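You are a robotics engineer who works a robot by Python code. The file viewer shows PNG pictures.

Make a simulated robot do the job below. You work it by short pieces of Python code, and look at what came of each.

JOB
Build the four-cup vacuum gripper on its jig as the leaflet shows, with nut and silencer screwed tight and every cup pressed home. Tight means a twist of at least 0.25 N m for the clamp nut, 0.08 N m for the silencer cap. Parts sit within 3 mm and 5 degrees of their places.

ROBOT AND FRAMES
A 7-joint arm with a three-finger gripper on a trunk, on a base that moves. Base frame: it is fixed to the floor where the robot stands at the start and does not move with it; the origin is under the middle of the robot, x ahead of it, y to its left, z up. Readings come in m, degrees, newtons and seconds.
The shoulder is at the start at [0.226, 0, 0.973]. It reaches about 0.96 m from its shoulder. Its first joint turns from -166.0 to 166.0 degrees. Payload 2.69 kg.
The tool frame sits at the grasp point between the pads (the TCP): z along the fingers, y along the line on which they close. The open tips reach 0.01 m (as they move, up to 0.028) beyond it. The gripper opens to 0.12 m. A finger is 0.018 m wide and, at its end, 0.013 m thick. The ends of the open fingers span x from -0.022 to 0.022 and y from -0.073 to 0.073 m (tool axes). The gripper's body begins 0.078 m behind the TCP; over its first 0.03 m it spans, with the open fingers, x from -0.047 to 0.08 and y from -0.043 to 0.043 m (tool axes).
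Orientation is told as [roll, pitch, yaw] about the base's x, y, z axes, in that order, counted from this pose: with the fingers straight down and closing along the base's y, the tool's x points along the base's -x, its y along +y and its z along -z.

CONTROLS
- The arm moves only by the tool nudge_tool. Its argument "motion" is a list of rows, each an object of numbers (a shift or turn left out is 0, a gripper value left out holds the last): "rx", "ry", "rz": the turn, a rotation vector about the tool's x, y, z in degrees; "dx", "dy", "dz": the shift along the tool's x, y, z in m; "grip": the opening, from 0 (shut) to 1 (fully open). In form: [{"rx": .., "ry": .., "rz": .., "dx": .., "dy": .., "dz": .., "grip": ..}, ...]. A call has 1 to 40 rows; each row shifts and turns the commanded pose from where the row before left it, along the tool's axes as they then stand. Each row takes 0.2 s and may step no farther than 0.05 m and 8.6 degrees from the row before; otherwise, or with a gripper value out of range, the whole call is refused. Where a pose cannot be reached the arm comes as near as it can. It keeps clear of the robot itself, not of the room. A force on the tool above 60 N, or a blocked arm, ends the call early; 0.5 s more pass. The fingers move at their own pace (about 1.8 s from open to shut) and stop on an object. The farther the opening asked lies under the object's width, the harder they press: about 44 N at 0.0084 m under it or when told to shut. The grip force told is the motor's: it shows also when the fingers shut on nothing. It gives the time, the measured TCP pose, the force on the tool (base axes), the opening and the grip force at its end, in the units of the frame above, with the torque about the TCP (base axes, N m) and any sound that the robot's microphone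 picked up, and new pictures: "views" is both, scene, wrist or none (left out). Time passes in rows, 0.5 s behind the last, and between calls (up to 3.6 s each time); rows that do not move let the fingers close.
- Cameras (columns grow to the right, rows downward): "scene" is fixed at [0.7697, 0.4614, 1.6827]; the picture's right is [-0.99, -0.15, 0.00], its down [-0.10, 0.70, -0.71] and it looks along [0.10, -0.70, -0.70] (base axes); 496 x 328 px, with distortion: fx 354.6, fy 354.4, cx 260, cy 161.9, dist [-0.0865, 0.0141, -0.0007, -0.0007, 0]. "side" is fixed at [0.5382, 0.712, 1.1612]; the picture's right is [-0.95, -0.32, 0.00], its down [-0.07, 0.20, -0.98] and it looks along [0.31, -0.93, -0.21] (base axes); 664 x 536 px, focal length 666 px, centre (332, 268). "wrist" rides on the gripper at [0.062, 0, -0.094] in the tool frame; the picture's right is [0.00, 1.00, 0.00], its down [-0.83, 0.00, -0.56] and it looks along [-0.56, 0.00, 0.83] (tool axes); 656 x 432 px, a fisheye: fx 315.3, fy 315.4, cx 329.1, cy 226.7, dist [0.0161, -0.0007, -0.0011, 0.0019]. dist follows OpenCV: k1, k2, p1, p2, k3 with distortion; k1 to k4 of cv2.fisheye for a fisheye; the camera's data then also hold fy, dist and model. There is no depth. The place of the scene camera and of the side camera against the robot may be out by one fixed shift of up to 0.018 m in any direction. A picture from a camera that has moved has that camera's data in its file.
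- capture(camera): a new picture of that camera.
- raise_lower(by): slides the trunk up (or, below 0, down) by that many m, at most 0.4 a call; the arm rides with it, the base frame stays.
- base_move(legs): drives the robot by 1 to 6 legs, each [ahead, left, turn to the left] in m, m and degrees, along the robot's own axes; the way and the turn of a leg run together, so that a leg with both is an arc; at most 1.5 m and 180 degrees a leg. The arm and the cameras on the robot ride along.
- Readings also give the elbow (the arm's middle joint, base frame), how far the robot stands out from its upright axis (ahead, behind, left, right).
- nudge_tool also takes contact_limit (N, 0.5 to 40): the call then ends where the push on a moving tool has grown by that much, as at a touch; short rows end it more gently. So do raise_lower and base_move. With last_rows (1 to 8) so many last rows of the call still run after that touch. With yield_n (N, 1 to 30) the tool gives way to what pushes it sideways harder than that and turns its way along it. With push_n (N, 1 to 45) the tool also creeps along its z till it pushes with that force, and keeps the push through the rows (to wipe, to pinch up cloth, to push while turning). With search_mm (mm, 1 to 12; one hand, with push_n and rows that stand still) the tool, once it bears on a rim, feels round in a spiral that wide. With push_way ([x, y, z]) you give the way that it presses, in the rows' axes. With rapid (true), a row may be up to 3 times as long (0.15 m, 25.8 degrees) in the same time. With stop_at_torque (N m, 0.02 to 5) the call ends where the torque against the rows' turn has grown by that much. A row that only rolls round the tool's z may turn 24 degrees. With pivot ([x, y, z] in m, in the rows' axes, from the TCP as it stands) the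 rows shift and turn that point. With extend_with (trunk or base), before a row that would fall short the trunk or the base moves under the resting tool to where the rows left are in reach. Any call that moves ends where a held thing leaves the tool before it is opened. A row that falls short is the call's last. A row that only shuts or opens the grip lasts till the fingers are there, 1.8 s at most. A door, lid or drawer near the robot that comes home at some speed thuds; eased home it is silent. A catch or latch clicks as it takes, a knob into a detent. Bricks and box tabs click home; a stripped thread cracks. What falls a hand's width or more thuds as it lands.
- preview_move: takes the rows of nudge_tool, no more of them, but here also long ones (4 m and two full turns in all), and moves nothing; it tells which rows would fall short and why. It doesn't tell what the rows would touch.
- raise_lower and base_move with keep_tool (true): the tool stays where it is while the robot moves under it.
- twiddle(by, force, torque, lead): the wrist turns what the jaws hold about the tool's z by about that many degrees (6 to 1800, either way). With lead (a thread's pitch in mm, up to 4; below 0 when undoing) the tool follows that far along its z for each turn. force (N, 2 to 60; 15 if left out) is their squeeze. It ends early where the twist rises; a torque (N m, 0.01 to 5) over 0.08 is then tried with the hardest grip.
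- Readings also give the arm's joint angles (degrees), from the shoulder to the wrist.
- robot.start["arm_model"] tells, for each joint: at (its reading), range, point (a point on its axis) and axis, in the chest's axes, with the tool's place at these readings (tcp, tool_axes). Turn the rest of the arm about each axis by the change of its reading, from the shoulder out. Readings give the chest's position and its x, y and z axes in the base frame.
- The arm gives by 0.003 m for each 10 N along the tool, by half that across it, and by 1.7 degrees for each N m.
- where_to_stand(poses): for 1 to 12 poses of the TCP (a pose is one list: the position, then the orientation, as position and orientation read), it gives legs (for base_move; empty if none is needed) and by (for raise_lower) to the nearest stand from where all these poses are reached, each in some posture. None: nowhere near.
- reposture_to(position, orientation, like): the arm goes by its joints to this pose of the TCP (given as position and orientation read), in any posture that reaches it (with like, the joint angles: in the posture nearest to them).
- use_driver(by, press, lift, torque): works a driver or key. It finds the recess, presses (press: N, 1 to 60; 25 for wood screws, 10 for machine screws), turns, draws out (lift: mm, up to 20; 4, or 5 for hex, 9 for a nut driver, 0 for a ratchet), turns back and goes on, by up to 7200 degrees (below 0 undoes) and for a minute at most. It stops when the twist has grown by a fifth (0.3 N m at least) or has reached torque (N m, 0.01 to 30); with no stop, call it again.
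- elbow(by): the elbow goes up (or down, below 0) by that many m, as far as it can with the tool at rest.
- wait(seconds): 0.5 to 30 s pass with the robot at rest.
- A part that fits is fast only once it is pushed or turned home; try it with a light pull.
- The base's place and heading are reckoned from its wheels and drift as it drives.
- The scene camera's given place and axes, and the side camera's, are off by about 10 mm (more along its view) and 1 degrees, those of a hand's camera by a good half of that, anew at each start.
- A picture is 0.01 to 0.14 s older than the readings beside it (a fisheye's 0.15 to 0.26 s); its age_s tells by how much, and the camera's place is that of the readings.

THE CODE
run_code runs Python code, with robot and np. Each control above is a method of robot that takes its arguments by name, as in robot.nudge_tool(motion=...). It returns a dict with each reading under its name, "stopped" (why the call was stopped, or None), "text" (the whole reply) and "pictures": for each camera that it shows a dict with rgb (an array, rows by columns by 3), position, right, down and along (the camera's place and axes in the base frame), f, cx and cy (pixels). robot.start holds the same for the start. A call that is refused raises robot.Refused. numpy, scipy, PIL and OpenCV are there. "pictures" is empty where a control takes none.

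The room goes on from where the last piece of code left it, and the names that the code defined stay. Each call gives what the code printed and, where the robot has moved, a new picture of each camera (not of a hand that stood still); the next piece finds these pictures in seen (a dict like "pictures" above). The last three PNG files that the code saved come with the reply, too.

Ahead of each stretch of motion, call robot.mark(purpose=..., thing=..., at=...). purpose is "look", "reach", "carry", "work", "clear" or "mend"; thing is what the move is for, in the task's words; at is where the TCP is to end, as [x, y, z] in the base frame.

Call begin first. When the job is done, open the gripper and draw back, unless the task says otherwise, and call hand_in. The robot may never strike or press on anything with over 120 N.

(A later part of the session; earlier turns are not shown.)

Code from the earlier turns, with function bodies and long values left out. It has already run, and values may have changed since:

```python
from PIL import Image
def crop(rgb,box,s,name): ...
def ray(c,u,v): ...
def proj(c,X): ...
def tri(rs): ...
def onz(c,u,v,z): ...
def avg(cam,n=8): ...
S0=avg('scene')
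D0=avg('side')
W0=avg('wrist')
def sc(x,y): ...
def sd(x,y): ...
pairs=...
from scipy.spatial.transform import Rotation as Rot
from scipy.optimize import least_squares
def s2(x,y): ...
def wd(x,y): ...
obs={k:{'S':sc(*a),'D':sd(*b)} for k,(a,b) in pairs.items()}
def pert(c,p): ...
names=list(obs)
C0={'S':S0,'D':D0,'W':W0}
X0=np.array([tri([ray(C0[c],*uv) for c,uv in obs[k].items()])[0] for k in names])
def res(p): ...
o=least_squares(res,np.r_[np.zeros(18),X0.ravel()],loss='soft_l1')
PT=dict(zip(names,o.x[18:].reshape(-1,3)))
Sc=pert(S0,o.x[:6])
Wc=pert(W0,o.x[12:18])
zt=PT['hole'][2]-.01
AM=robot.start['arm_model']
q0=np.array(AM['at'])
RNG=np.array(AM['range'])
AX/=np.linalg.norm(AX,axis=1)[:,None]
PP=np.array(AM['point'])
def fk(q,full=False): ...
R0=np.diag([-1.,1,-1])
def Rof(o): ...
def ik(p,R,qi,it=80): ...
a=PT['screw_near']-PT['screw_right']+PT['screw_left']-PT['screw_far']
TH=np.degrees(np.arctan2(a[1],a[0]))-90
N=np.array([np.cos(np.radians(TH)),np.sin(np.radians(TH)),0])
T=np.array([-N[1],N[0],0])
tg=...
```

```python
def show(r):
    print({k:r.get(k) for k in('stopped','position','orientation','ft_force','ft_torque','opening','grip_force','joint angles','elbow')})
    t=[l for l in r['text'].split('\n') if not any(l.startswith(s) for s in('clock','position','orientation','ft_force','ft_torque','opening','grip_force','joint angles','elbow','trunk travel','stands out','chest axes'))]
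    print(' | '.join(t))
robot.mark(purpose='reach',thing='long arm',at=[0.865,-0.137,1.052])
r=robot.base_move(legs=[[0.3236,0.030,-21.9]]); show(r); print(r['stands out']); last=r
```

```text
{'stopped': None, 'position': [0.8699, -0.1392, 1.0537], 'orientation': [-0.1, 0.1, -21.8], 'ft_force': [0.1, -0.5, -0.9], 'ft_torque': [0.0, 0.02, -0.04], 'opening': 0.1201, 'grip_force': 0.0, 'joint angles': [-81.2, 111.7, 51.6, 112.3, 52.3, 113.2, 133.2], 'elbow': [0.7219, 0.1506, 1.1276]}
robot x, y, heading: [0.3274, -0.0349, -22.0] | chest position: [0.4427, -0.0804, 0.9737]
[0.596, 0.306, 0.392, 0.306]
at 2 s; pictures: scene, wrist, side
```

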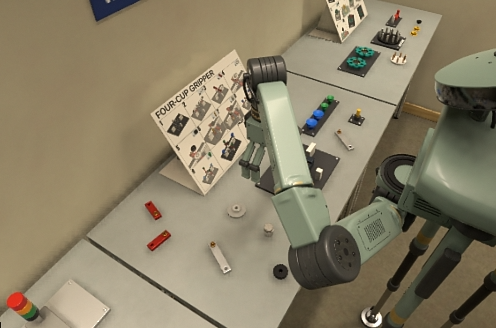

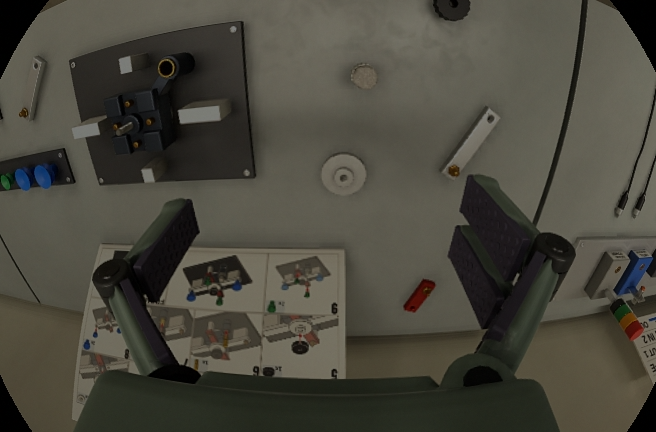

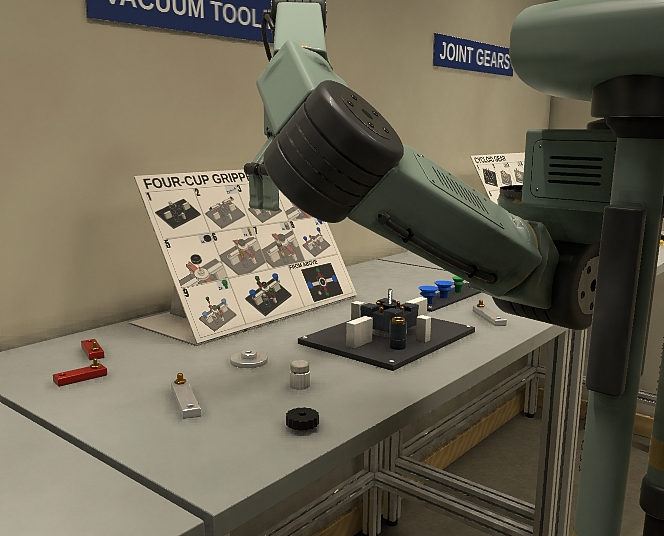

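```python
from PIL import ImageDraw
W1=avg('wrist',10); st1=last
print({a:b for a,b in W1.items() if a!='rgb'})
def br(rgb,g=2.0,gam=.8): return (255*((rgb/255.*g).clip(0,1)**gam)).astype(np.uint8)
def zoom(c,box,s,name,g=2.0,gam=.8,pts=None,tick=10):
    im=Image.fromarray(br(c['rgb'],g,gam)).crop(box); im=im.resize((int(im.width*s),int(im.height*s)),Image.BICUBIC); d=ImageDraw.Draw(im)
    for u in range(-(-box[0]//tick)*tick,box[2],tick):
        x=(u-box[0]+.5)*s; d.line([x,0,x,6],fill='red'); d.text((x+2,6),str(u),fill='red')
    for v in range(-(-box[1]//tick)*tick,box[3],tick):
        y=(v-box[1]+.5)*s; d.line([0,y,6,y],fill='red'); d.text((8,y-5),str(v),fill='red')
    if pts is not None:
        for u,v in pts:
            x=(u-box[0]+.5)*s;y=(v-box[1]+.5)*s; d.ellipse([x-1.5,y-1.5,x+1.5,y+1.5],fill=(0,255,255))
    im.save(name)
zoom(W1,(0,10,270,200),5,'a.png',2.2,.7)
zoom(W1,(300,0,520,330),4,'b.png',1.6,.9)
im=Image.fromarray(br(W1['rgb'],2,1)).crop((70,235,360,420)).rotate(180).resize((1450,925),Image.BICUBIC); im.save('c.png')
```

```text
{'position': array([ 0.8094, -0.1152,  1.1467]), 'right': array([3.654e-01, 9.308e-01, 7.000e-04]), 'down': array([ 0.7736, -0.3041,  0.5559]), 'along': array([ 0.5176, -0.2026, -0.8313]), 'f': 315.3, 'cx': 329.1, 'cy': 226.7, 'fy': 315.4, 'dist': array([ 0.0161, -0.0007, -0.0011,  0.0019]), 'model': 'fisheye', 'age_s': 0.243}
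at 2 s; pictures: a.png, b.png, c.png
```

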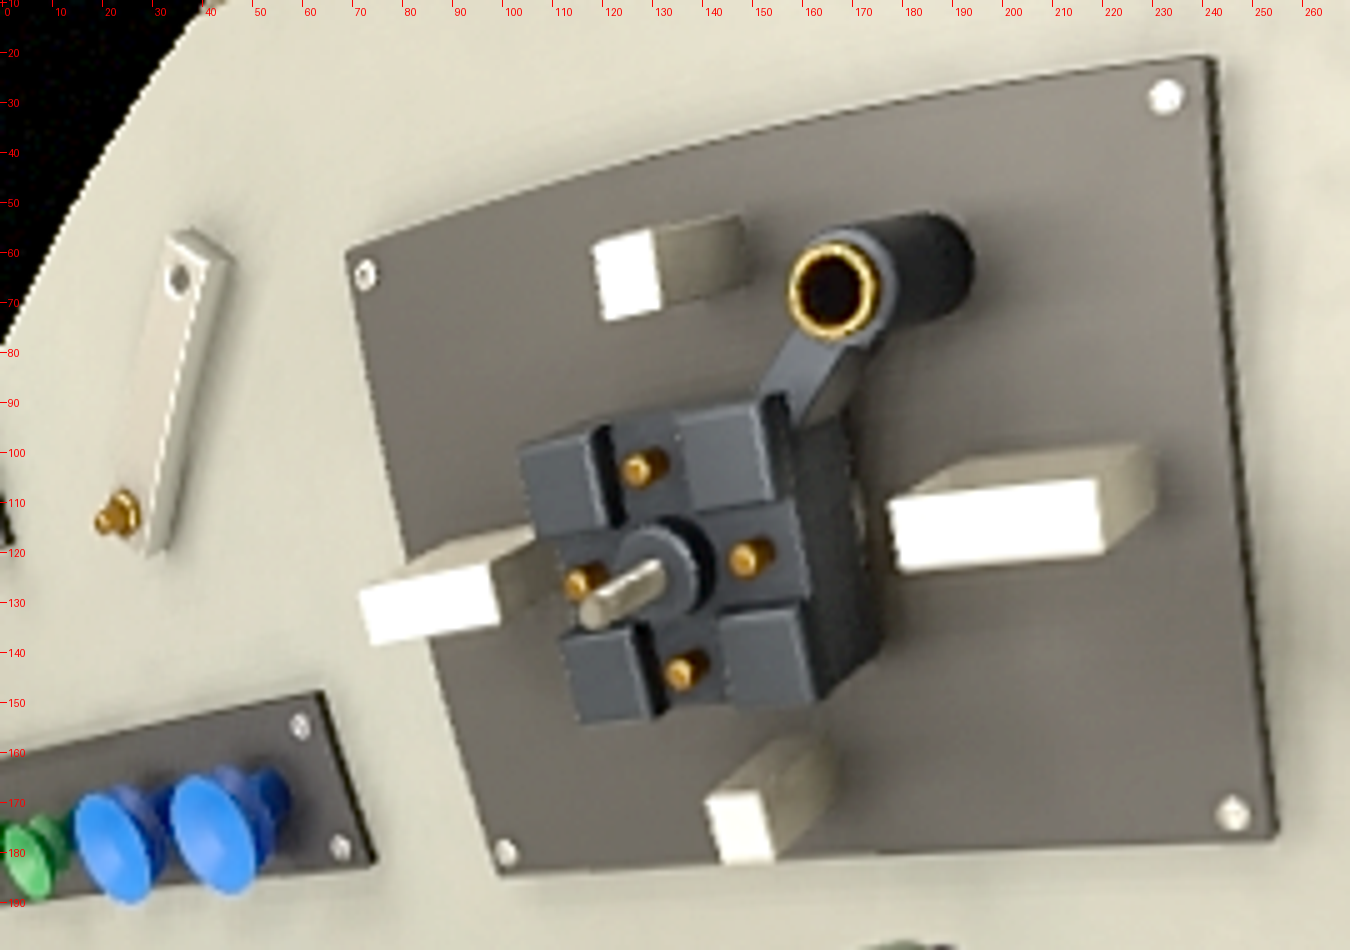

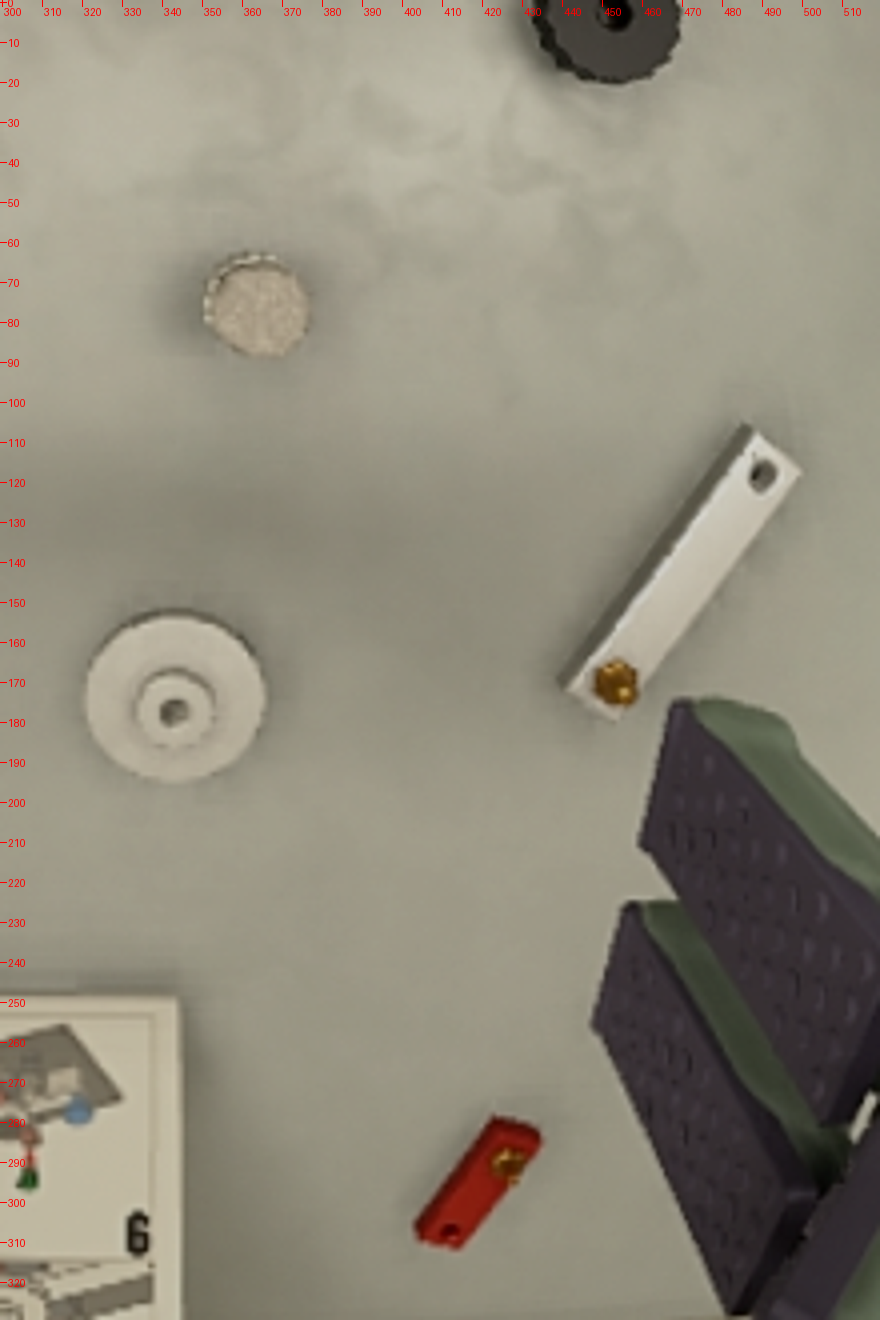

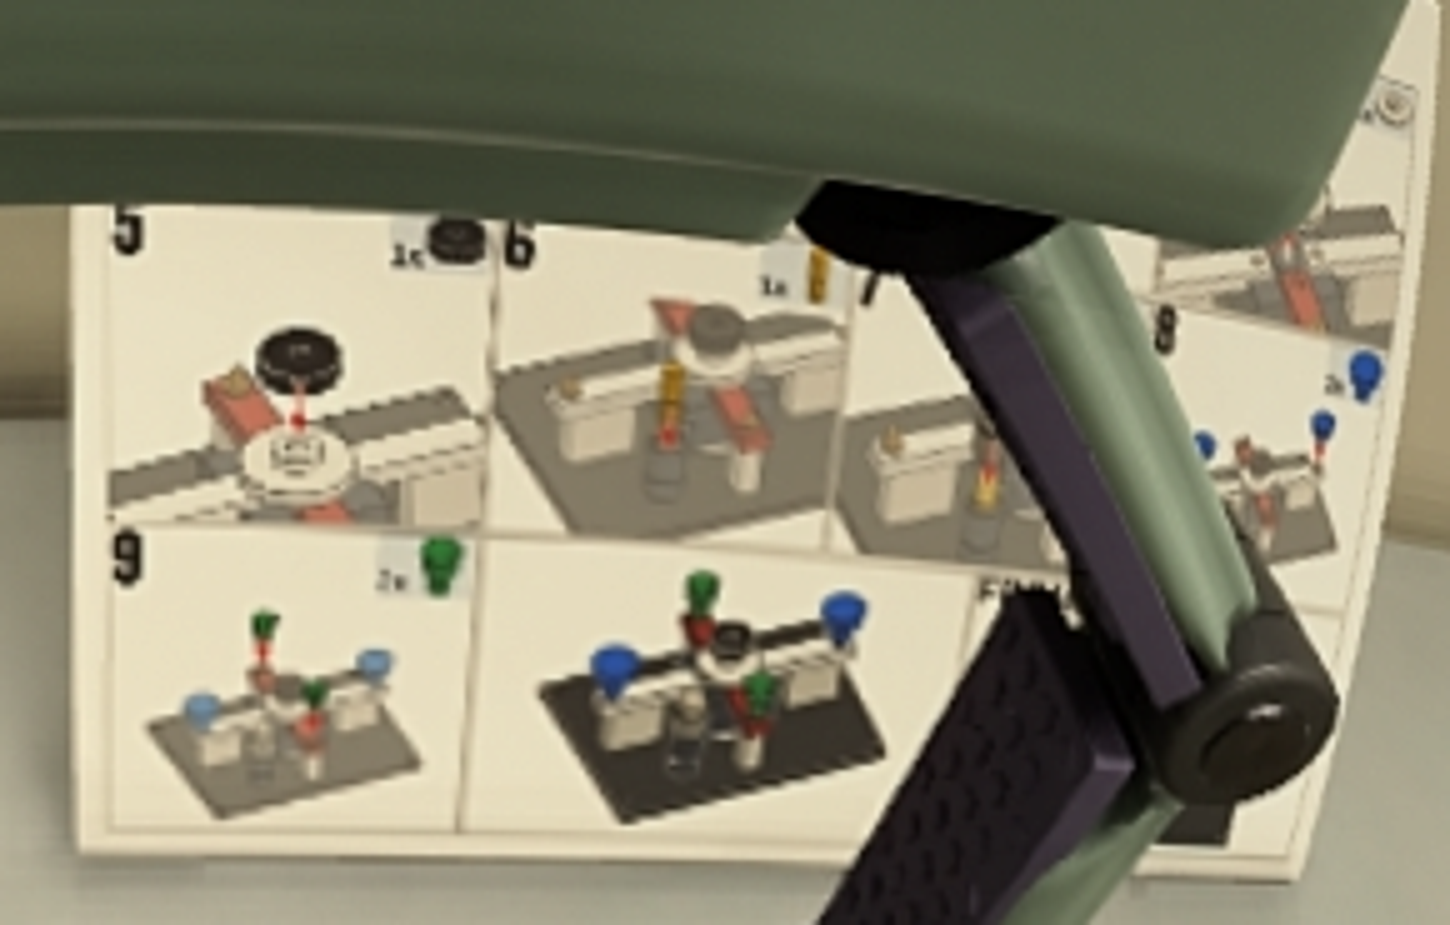

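```python
def NT(n,t,z): return n*N+t*T+np.array([0,0,z])
def toNT(p): p=np.asarray(p); return np.array([p@N,p@T,p[2]])
def Ry(psi): return Rof([0,0,psi+TH])
class St: pass
C=St(); C.p=np.array([0.8699,-0.1392,1.053]); C.R=Rof([0,0,-21.9]); C.psi=-21.9-TH; C.g=1.0
LOG=[]; VIEWS={}
def path(wps,v=0.04,w=8.0,sm=2):
    # wps: list of (n,t,z,psi); rounded polyline with eased ends
    P=np.array([list(toNT(C.p))+[C.psi]]+[list(x) for x in wps],float)
    d=np.diff(P,axis=0); L=np.maximum(np.linalg.norm(d[:,:3],axis=1)/v,np.abs(d[:,3])/w); L=np.maximum(L,1e-6); s=np.r_[0,np.cumsum(L)]
    K=20; n=int(np.ceil(s[-1])); u=np.linspace(0,s[-1],n*K+1)
    Q=np.array([np.interp(u,s,P[:,i]) for i in range(4)]).T
    m=sm*K; Q=np.r_[np.repeat(Q[:1],m,0),Q,np.repeat(Q[-1:],m,0)]
    Q=np.array([np.convolve(Q[:,i],np.ones(m+1)/(m+1),'valid') for i in range(4)]).T
    return Q[K::K]
def rows_of(Q,grip=None,gfrom=0,gto=None):
    rows=[];p=C.p.copy();R=C.R.copy();n=len(Q); gto=n-1 if gto is None else gto
    Rerr=Rot.from_matrix(C.R@Ry(C.psi).T).as_rotvec()
    for i,q in enumerate(Q):
        pn=NT(*q[:3]);Rn=Rot.from_rotvec(Rerr*(1-(i+1)/n)).as_matrix()@Ry(q[3])
        d=R.T@(pn-p);rv=np.degrees(Rot.from_matrix(R.T@Rn).as_rotvec())
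        row=dict(dx=float(d[0]),dy=float(d[1]),dz=float(d[2]),rx=float(rv[0]),ry=float(rv[1]),rz=float(rv[2]))
        if grip is not None and i>=gfrom: row['grip']=float(grip)
        rows.append(row);p=pn;R=Rn
    return rows,p,R
def rep(r,tag=''):
    global last; last=r
    p=np.array(r['position']);R=Rof(r['orientation'])
    e=toNT(p-C.p)*1000; er=np.degrees(Rot.from_matrix(R@C.R.T).as_rotvec())
    LOG.append((tag,C.p.copy(),C.R.copy(),r))
    f=np.array(r['ft_force']); tq=np.array(r['ft_torque'])
    print(tag,'stop:',r['stopped'],'| ntz',toNT(p).round(4),'err mm',e.round(1),'rot err',toNT(er).round(2),'| F',toNT(f).round(1),'M',toNT(tq).round(3),'| open',r['opening'],r['grip_force'],'| q',r['joint angles'],'elbow',toNT(r['elbow']).round(2),'chest z',r['chest position'][2])
    t=[l for l in r['text'].split('\n') if not any(l.startswith(s) for s in('clock','position','orientation','ft_force','ft_torque','opening','grip_force','joint angles','elbow','trunk travel','stands out','chest ','robot x'))]
    if t: print('   ',' | '.join(t))
def go(wps,grip=None,gfrom=0,v=0.04,w=8.0,sm=2,tag='',dry=False,**kw):
    Q=path(wps,v,w,sm); rows,p,R=rows_of(Q,grip,gfrom)
    if dry:
        print(len(rows),robot.preview_move(motion=rows)['text']); return
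    r=robot.nudge_tool(motion=rows,**kw)
    C.p=p;C.R=R;C.psi=Q[-1][3]
    if grip is not None: C.g=grip
    rep(r,tag); return r
def view(name,n=6):
    c=avg('wrist',n); c['cmd']=(C.p.copy(),C.R.copy()); c['read']=(np.array(last['position']),Rof(last['orientation'])); c['open']=last['opening']; VIEWS[name]=c
    Rc=np.c_[c['right'],c['down'],c['along']]
    print(name,'cam in cmd tool',(C.R.T@(c['position']-C.p)*1000).round(1),'rot',np.degrees(Rot.from_matrix(C.R.T@Rc@RCN.T).as_rotvec()).round(2))
    return c
aa=np.radians(33.74); RCN=np.array([[0,1,0],[-np.cos(aa),0,-np.sin(aa)],[-np.sin(aa),0,np.cos(aa)]]).T
view('v1')
go([(0.83,-0.02,0.96,-19),(0.786,-0.243,0.88,-39)],dry=True)
robot.mark(purpose='reach',thing='long arm',at=NT(0.786,-0.243,0.817).tolist())
go([(0.83,-0.02,0.96,-19)],grip=0.75,tag='over jig')
c=view('v2'); zoom(c,(150,80,480,340),4,'a.png',2.2,.7)
```

```text
v1 cam in cmd tool [ 65.1  -0.3 -93.7] rot [-0.04 -0.03 -0.47]
14 every row is in reach
over jig stop: None | ntz [ 0.8285 -0.0205  0.9599] err mm [-1.5 -0.5 -0.1] rot err [0.13 0.06 0.12] | F [-0.7 -0.1  0.1] M [-0.    -0.054 -0.01 ] | open 0.0899 0.0 | q [-51.7, 112.0, 59.8, 127.5, 54.1, 98.4, 114.5] elbow [0.77 0.32 1.12] chest z 0.9723
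    joints allow a turn about the tool's z of: [60.0, -290.0]
v2 cam in cmd tool [ 64.8  -2.4 -94.5] rot [-0.19  0.15 -0.3 ]
at 4 s; pictures: scene, wrist, side, a.png
```

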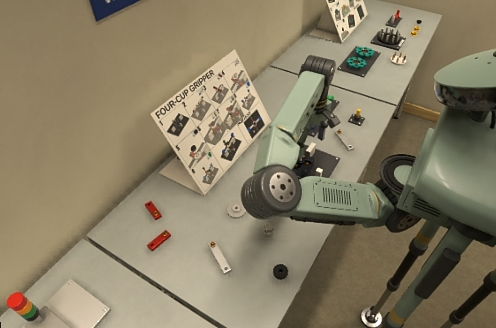

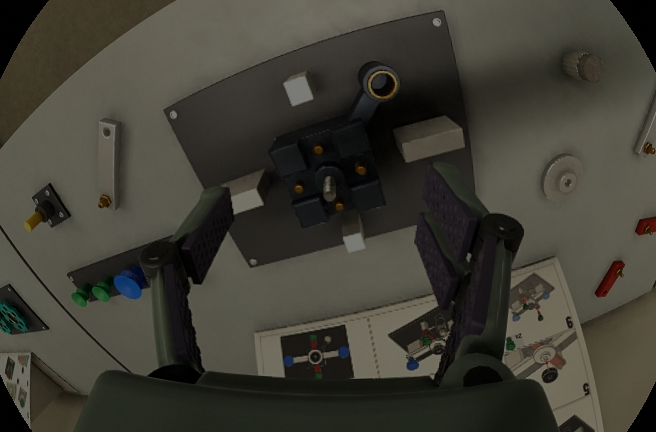

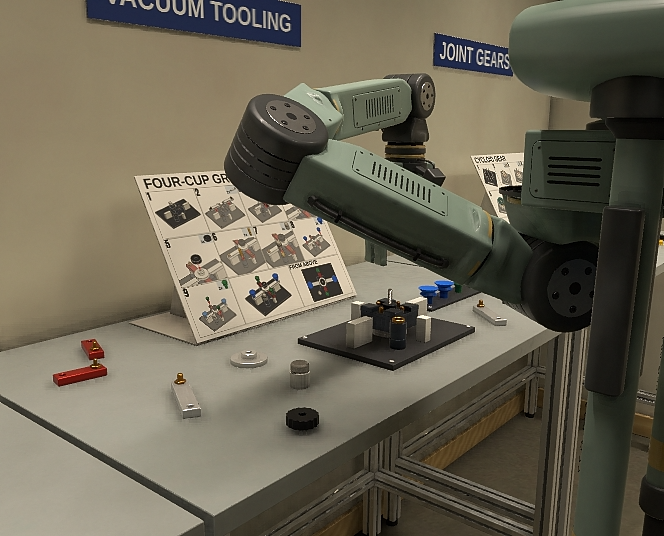

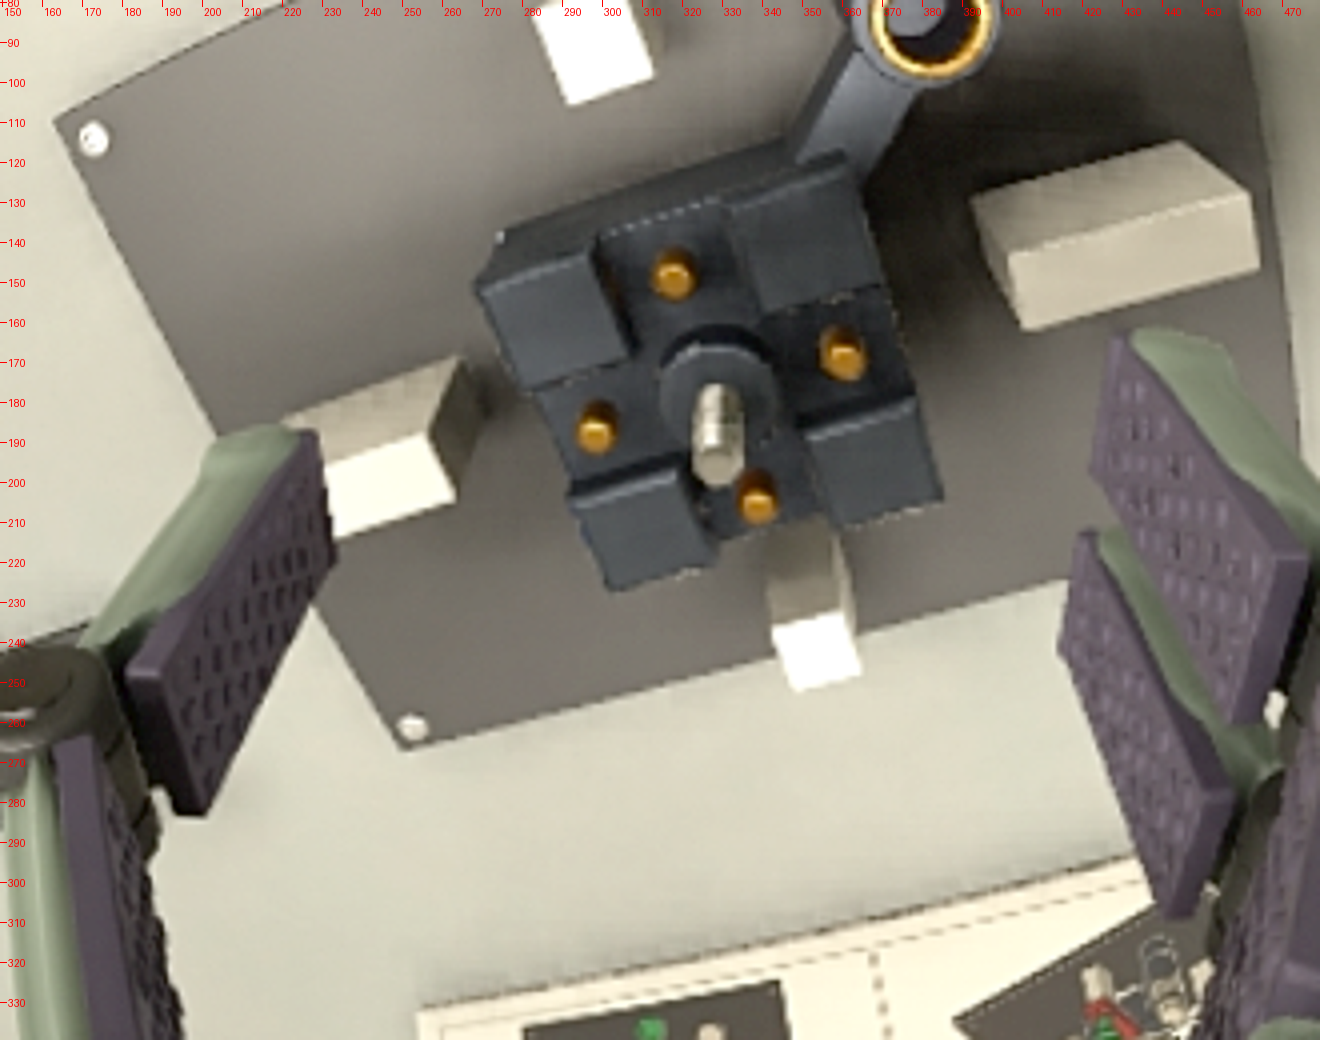

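```python
r=robot.capture(camera='wrist'); print(r.keys(), r['text'])
c=VIEWS['v2']
zoom(c,(10,95,190,315),6,'a.png',2.2,.7)
zoom(c,(260,5,480,235),6,'b.png',2.0,.7)
zoom(c,(520,30,656,310),4.5,'c.png',2.2,.7)
```

```text
dict_keys(['stopped', 'text', 'taken', 'pictures']) taken
at 4 s; pictures: a.png, b.png, c.png
```

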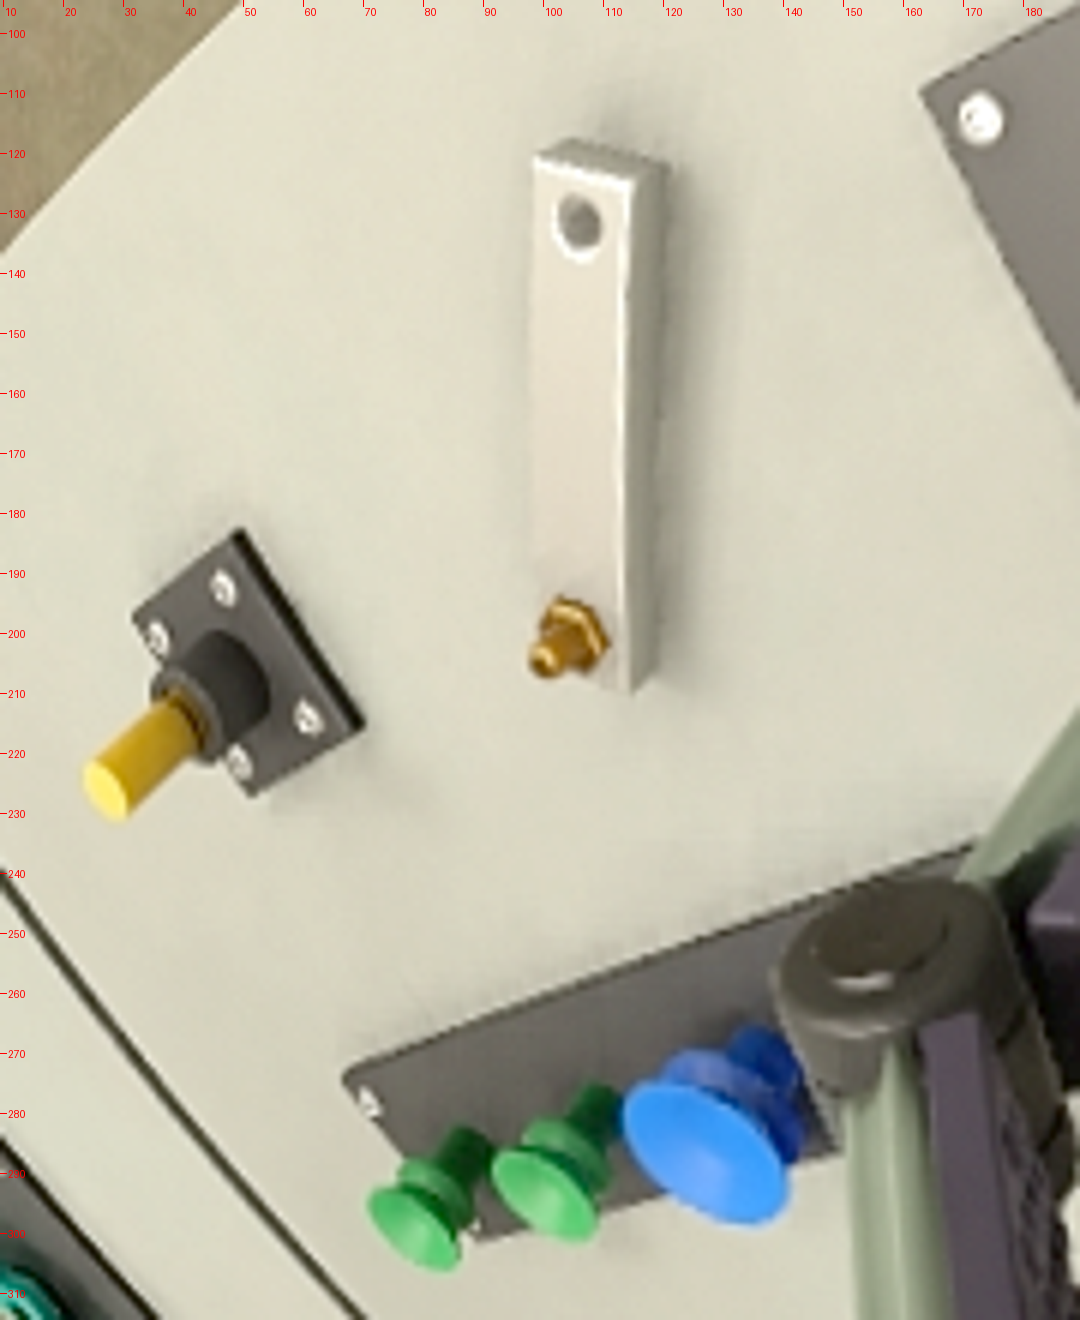

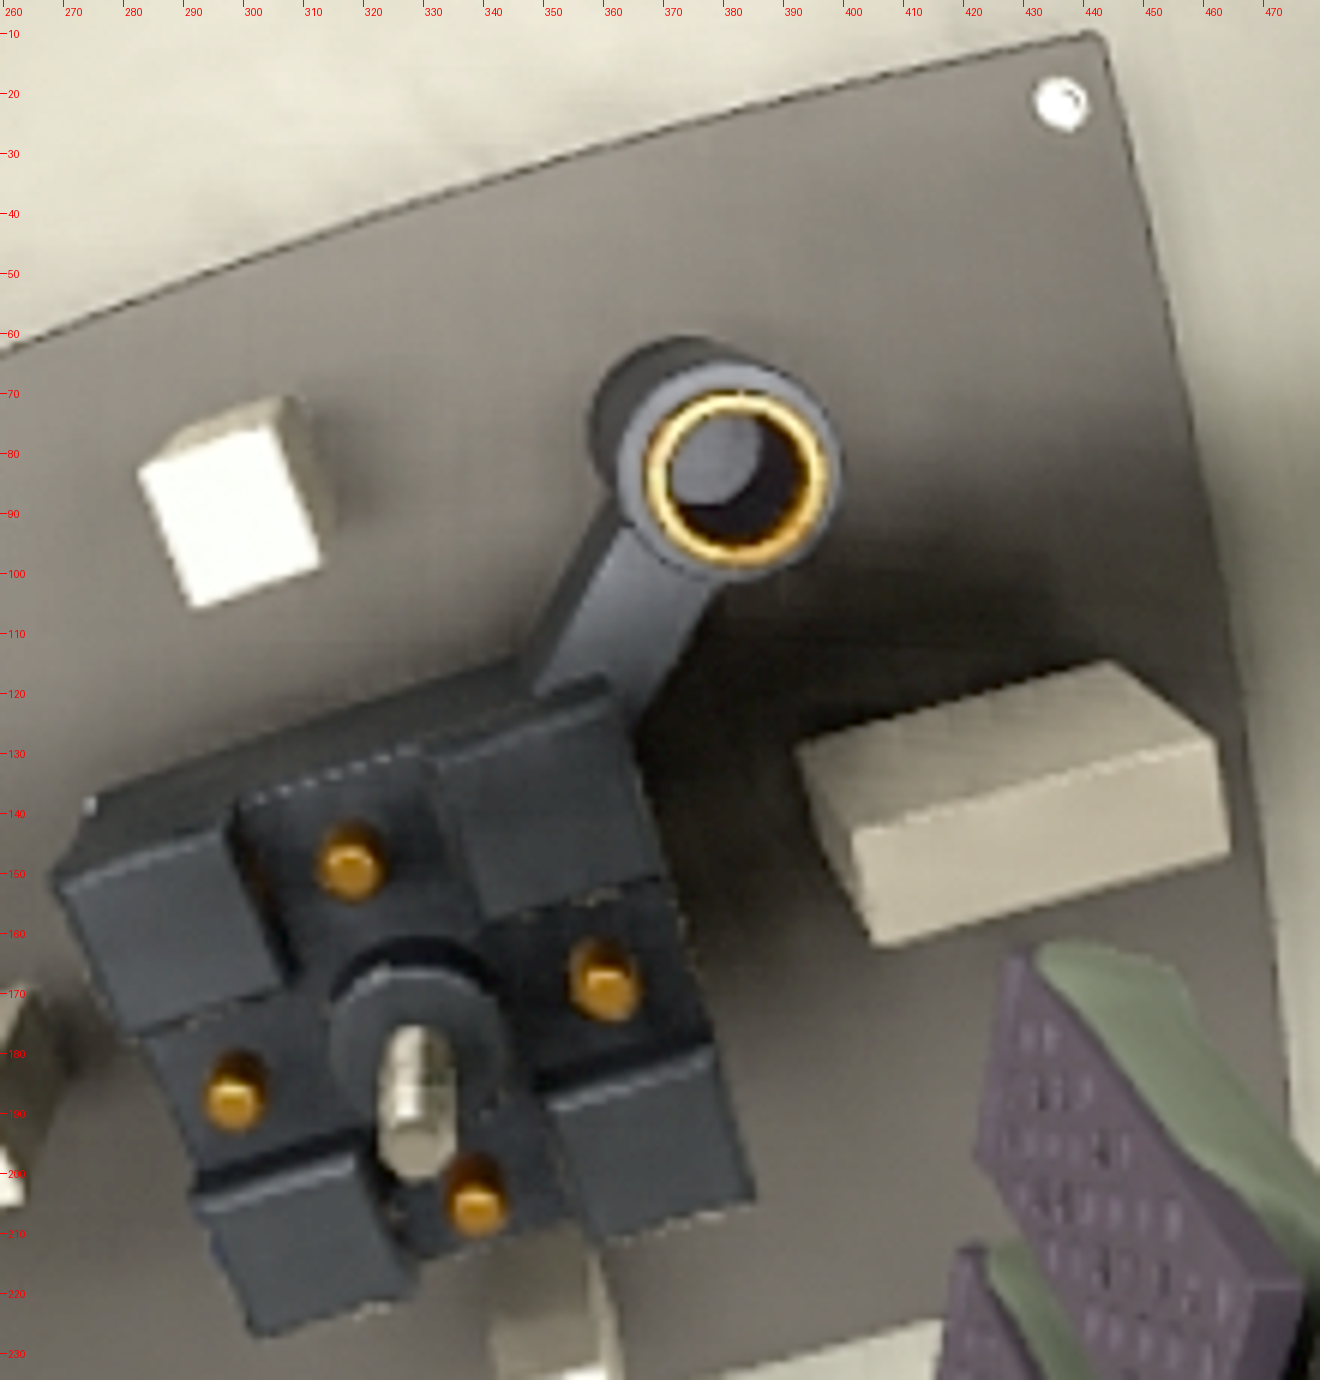

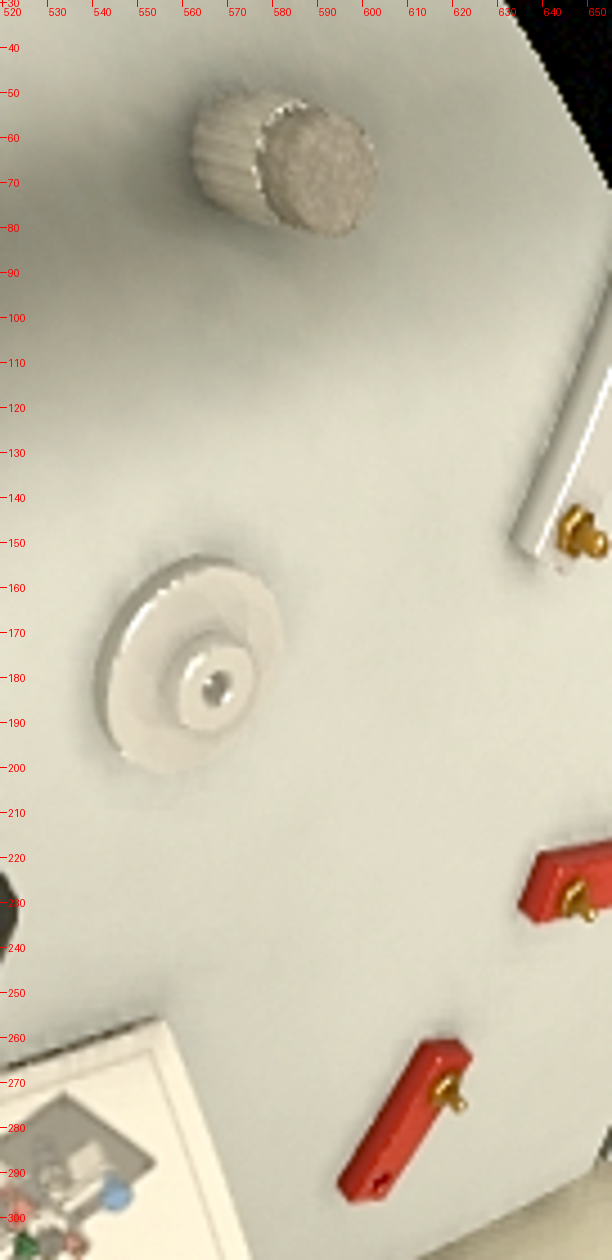

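```python
def Z(box,s): return lambda x,y:(box[0]+x/s-.5,box[1]+y/s-.5)
OB={}
for k,v in obs.items():
    OB[k]={('v0' if c=='W' else c):uv for c,uv in v.items()}
OB['L2hole']=OB.pop('hole');OB['L2barb']=OB.pop('barb')
def add(vn,f,**kw):
    for k,xy in kw.items(): OB.setdefault(k,{})[vn]=f(*xy)
add('v1',Z((0,10),5),screw_near=(1165,97),screw_left=(1233,813),screw_right=(365,274),screw_far=(506,852),tube=(833,291),stud=(594,612),pinF=(636,471),pinL=(744,559),pinB=(679,674),pinR=(578,584),L2hole=(179,279),L2barb=(103,522),b1=(214,835),b2=(113,848),g1=(28,860),
    supF1=(592,246),supF2=(652,229),supF3=(662,308),supF4=(604,321),supL1=(889,501),supL2=(1096,478),supL3=(1104,551),supL4=(899,572),supB1=(706,795),supB2=(760,790),supB3=(775,861),supB4=(722,863),supR2=(490,563),supR3=(499,623),rack1=(300,726),rack2=(341,848))
add('v1',Z((300,0),4),sil=(261,309),disc=(175,712),L1hole=(762,475),L1barb=(625,694),R2hole=(451,1231),R2barb=(513,1176),nut=(617,15))
add('v2',Z((10,95),6),screw_right=(980,118),L2hole=(578,224),L2barb=(544,661),yel=(105,791),b2=(706,1151),g1=(545,1195),g2=(414,1226),rack3=(368,1102),yp1=(223,588),yp2=(308,717),yp3=(238,764),yp4=(156,637))
add('v2',Z((260,5),6),screw_near=(1061,103),tube=(738,479),stud=(417,1151),pinF=(350,872),pinL=(606,994),pinB=(477,1211),pinR=(233,1104),supF1=(138,470),supF2=(265,423),supF3=(323,565),supF4=(193,609),supL1=(853,830),supL2=(1214,737),supL3=(1231,853),supL4=(876,948))
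add('v2',Z((150,80),4),screw_far=(412,727),supB1=(771,628),supB2=(839,612),supB3=(862,673),supB4=(794,691),supR2=(420,434),supR3=(456,499))
add('v2',Z((520,30),4.5),sil=(324,173),disc=(216,689),L1barb=(598,545),R2hole=(381,1184),R2barb=(460,1106),R1barb=(589,916))
W0['cmd']=None;W0['read']=(np.array(robot.start['position']),Rof(robot.start['orientation']));VIEWS['v0']=W0
VIEWS['v1']['cmd']=None
FO=[((.009,-.06),wd(765,158)),((-.009,-.06),wd(798,290))]+[((x,.06),Z((300,0),4)(*uv)) for x,uv in[(.022,(672,700)),(.004,(638,845)),(-.004,(622,903)),(-.022,(591,1025))]]
GE=(np.array([.0647,-.001,-.0943]),Rot.from_rotvec(np.radians([-.1,.05,-.35])).as_matrix()@RCN)
def camfrom(p,R,ex):
    Rc=R@Rot.from_rotvec(ex[3:]).as_matrix()@RCN
    return dict(position=p+R@(np.array([.062,0,-.094])+ex[:3]),right=Rc[:,0],down=Rc[:,1],along=Rc[:,2],f=W0['f'],fy=W0['fy'],cx=W0['cx'],cy=W0['cy'],dist=W0['dist'],model='fisheye')
def toolest(c):
    Rc=np.c_[c['right'],c['down'],c['along']]; R1=Rot.from_matrix(Rc@GE[1].T)
    Rs=[R1.as_matrix(),c['read'][1]]+([c['cmd'][1]] if c['cmd'] else [])
    R=Rot.from_matrix(np.array(Rs)).mean().as_matrix()
    ps=[c['position']-R@GE[0],c['read'][0]]+([c['cmd'][0]] if c['cmd'] else [])
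    return np.mean(ps,0),R
PLANES=[('screw_near','screw_left','screw_right','screw_far'),('L2hole','L1hole','R1hole','R2hole'),('pinF','pinL','pinB','pinR'),tuple('sup'+a+str(i) for a in'FLB' for i in(1,2,3,4))+('supR2','supR3')]
def bundle(verbose=True):
    global PT,EX,CAM,POSE,ZT
    vs=[v for v in VIEWS if any(v in o for o in OB.values())]; TP={v:toolest(VIEWS[v]) for v in vs}
    names=[k for k in OB if len(OB[k])>1]
    def cams(p):
        CA={'S':pert(S0,p[:6]),'D':pert(D0,p[6:12])};PO={}
        for i,v in enumerate(vs):
            d=p[19+6*i:25+6*i]; PO[v]=(TP[v][0]+d[:3],Rot.from_rotvec(d[3:]).as_matrix()@TP[v][1]); CA[v]=camfrom(*PO[v],p[12:18])
        return CA,PO
    m=19+6*len(vs); p0=np.zeros(m); p0[:12]=o.x[:12]; CA,_=cams(p0)
    X0=np.array([tri([ray(CA[c],*uv) for c,uv in OB[k].items()])[0] for k in names])
    idx={c:[i for i,k in enumerate(names) if c in OB[k]] for c in CA}; UV={c:np.array([OB[names[i]][c] for i in idx[c]]) for c in CA}
    def res(p,det=False):
        CA,PO=cams(p);X=p[m:].reshape(-1,3)
        rr={c:proj(CA[c],X[idx[c]])-UV[c] for c in CA}
        if det: return rr
        r=[(rr[c]/(.35 if c not in('S','D','v0') else .5)).ravel() for c in CA]
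        r.append(p[:19]/np.r_[[.02]*3,[.02]*3,[.02]*3,[.02]*3,[.005]*3,[.01]*3,.002])
        for i,v in enumerate(vs): r.append(p[19+6*i:25+6*i]/(np.r_[.01,.01,.001,.002,.002,.02] if v=='v0' else np.r_[[.0005]*3,[.0015]*3]))
        ct=camfrom(np.zeros(3),np.eye(3),p[12:18])
        r.append(((proj(ct,np.array([[x,y,.01+p[18]] for (x,y),_ in FO]))-np.array([uv for _,uv in FO]))/2.).ravel())
        for pl in PLANES:
            ix=[names.index(k) for k in pl if k in names]; r.append((X[ix,2]-X[ix,2].mean())/.0002)
        return np.concatenate(r)
    s=least_squares(res,np.r_[p0,X0.ravel()],loss='soft_l1',x_scale=.001)
    PT=dict(zip(names,s.x[m:].reshape(-1,3)));EX=s.x[12:18];CAM,POSE=cams(s.x);ZT=.01+s.x[18]
    sd_=np.sqrt(np.diag(np.linalg.inv(s.jac.T@s.jac)))
    print('cost',s.cost.round(1),'EX mm',(EX[:3]*1e3).round(2),'deg',np.degrees(EX[3:]).round(2),'sd',(sd_[12:15]*1e3).round(2),np.degrees(sd_[15:18]).round(2),'ztip',ZT.round(4))
    rr=res(s.x,True)
    for i,v in enumerate(vs): print(v,(toNT(s.x[19+6*i:22+6*i])*1e3).round(1),np.degrees(s.x[22+6*i:25+6*i]).round(2),'rms',np.sqrt((rr[v]**2).mean()).round(2),[(names[idx[v][j]],rr[v][j].round(1).tolist()) for j in range(len(idx[v])) if np.abs(rr[v][j]).max()>1.])
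    ct=camfrom(np.zeros(3),np.eye(3),EX); print('finger res',(proj(ct,np.array([[x,y,ZT] for (x,y),_ in FO]))-np.array([uv for _,uv in FO])).round(1).tolist())
    if verbose: print('; '.join(f"{k} {toNT(PT[k]).round(4).tolist()}" for k in names))
bundle()
```

```text
cost 49.6 EX mm [  9.81   2.92 -11.29] deg [ 0.63  0.1  -0.11] sd [0.68 0.63 2.24] [0.12 0.15 0.25] ztip 0.0105
v1 [-0.1 -0.2  0.2] [-0.01 -0.04 -0.21] rms 0.25 [('supR2', [-1.2, -0.1])]
v2 [ 0.1  0.1 -0.4] [ 0.04 -0.    0.24] rms 0.16 []
v0 [3.4 3.9 0.6] [-0.11  0.03 -0.54] rms 0.45 [('tube', [0.4, 1.1])]
finger res [[-0.0, 0.1], [0.0, 0.3], [-0.2, -0.5], [0.0, -0.2], [0.3, 0.2], [-0.0, 0.2]]
screw_near [0.7683, 0.0889, 0.807]; screw_left [0.9409, 0.0886, 0.807]; screw_right [0.7674, -0.1447, 0.807]; stud [0.8552, -0.028, 0.8798]; tube [0.7998, 0.0277, 0.8514]; nut [0.7362, 0.3226, 0.8116]; sil [0.825, 0.2282, 0.8263]; yel [0.7832, -0.3895, 0.8479]; b1 [0.9143, -0.2491, 0.8324]; b2 [0.9137, -0.3097, 0.8322]; g1 [0.9135, -0.3695, 0.8327]; g2 [0.9125, -0.4283, 0.833]; screw_far [0.9404, -0.1453, 0.807]; disc [0.9475, 0.2085, 0.811]; L1hole [0.864, 0.3855, 0.8071]; L1barb [0.9341, 0.3466, 0.8187]; R1hole [1.0801, 0.4343, 0.8071]; R1barb [1.0722, 0.3882, 0.8188]; R2hole [1.1851, 0.3317, 0.8071]; R2barb [1.1412, 0.3477, 0.8184]; leafBR [1.0622, -0.2083, 0.7984]; leafBL [1.0648, 0.2117, 0.7977]; leafTR [1.2152, -0.2116, 1.0611]; leafTL [1.2149, 0.2116, 1.0613]; L2hole [0.7488, -0.2245, 0.8071]; L2barb [0.8113, -0.2743, 0.8198]; pinF [0.8305, -0.0281, 0.8541]; pinL [0.8547, -0.0039, 0.8541]; pinB [0.8789, -0.0281, 0.8541]; pinR [0.8545, -0.0521, 0.8541]; supF1 [0.7786, -0.036, 0.8452]; supF2 [0.7784, -0.0203, 0.8451]; supF3 [0.7963, -0.0198, 0.8451]; supF4 [0.7962, -0.0359, 0.8452]; supL1 [0.8468, 0.0308, 0.8452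]; supL2 [0.8469, 0.0789, 0.8451]; supL3 [0.8628, 0.0787, 0.8452]; supL4 [0.863, 0.0302, 0.8452]; supB1 [0.9129, -0.0358, 0.8452]; supB2 [0.9133, -0.0207, 0.8451]; supB3 [0.9311, -0.0204, 0.8451]; supB4 [0.931, -0.0362, 0.8452]; supR2 [0.8467, -0.0875, 0.8451]; supR3 [0.8625, -0.087, 0.8452]
at 4 s; pictures: none, as the robot has not moved
```

```python
def toolcam(): return camfrom(np.zeros(3),np.eye(3),EX)
def tipfit(uvs):
    xs=[.009,-.009,.022,.004,-.004,-.022]; sg=[-1,-1,1,1,1,1]; ct=toolcam()
    ii=[i for i in range(6) if uvs[i] is not None]
    f=lambda p:(proj(ct,np.array([[xs[i],p[0] if sg[i]<0 else p[1],p[2]] for i in ii]))-np.array([uvs[i] for i in ii])).ravel()
    s=least_squares(f,[-.03,.03,.02]); print('yL,yR,ztip',s.x.round(4),s.fun.round(1))
f=Z((150,80),4); tipfit([f(316,430),f(338,560),f(1117,338),f(1089,468),f(1081,534),f(1057,650)])
h,b=toNT(PT['L2hole']),toNT(PT['L2barb']); u=(b-h)[:2]/np.linalg.norm((b-h)[:2]); ps=np.degrees(np.arctan2(u[1],u[0])); g=h[:2]+.042*u; print(g,ps)
go([(g[0]+.005,g[1]+.02,0.90,ps),(g[0],g[1],0.865,ps)],grip=0.034/.12,tag='over L2')
c=view('v3'); zoom(c,(200,40,460,330),4.5,'a.png',2.0,.8)
```

```text
yL,yR,ztip [-0.0451  0.0452  0.0217] [-0.1  0.1  0.1  0.3 -0.9 -1.9  0.5  1.3  0.  -0.6  0.5  0.6]
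[ 0.78166535 -0.25067094] -38.59382504094498
over L2 stop: None | ntz [ 0.7822 -0.251   0.8646] err mm [ 0.5 -0.4 -0.4] rot err [0.   0.   0.22] | F [ 0.1  0.5 -0.4] M [-0.019  0.046 -0.01 ] | open 0.034 0.1 | q [-6.8, 107.9, 80.9, 117.0, 70.0, 89.8, 106.8] elbow [0.89 0.1  1.09] chest z 0.9744
    joints allow a turn about the tool's z of: [70.0, -280.0]
v3 cam in cmd tool [ 63.8  -1.7 -95. ] rot [-0.09 -0.1  -0.5 ]
at 7 s; pictures: scene, wrist, side, a.png
```

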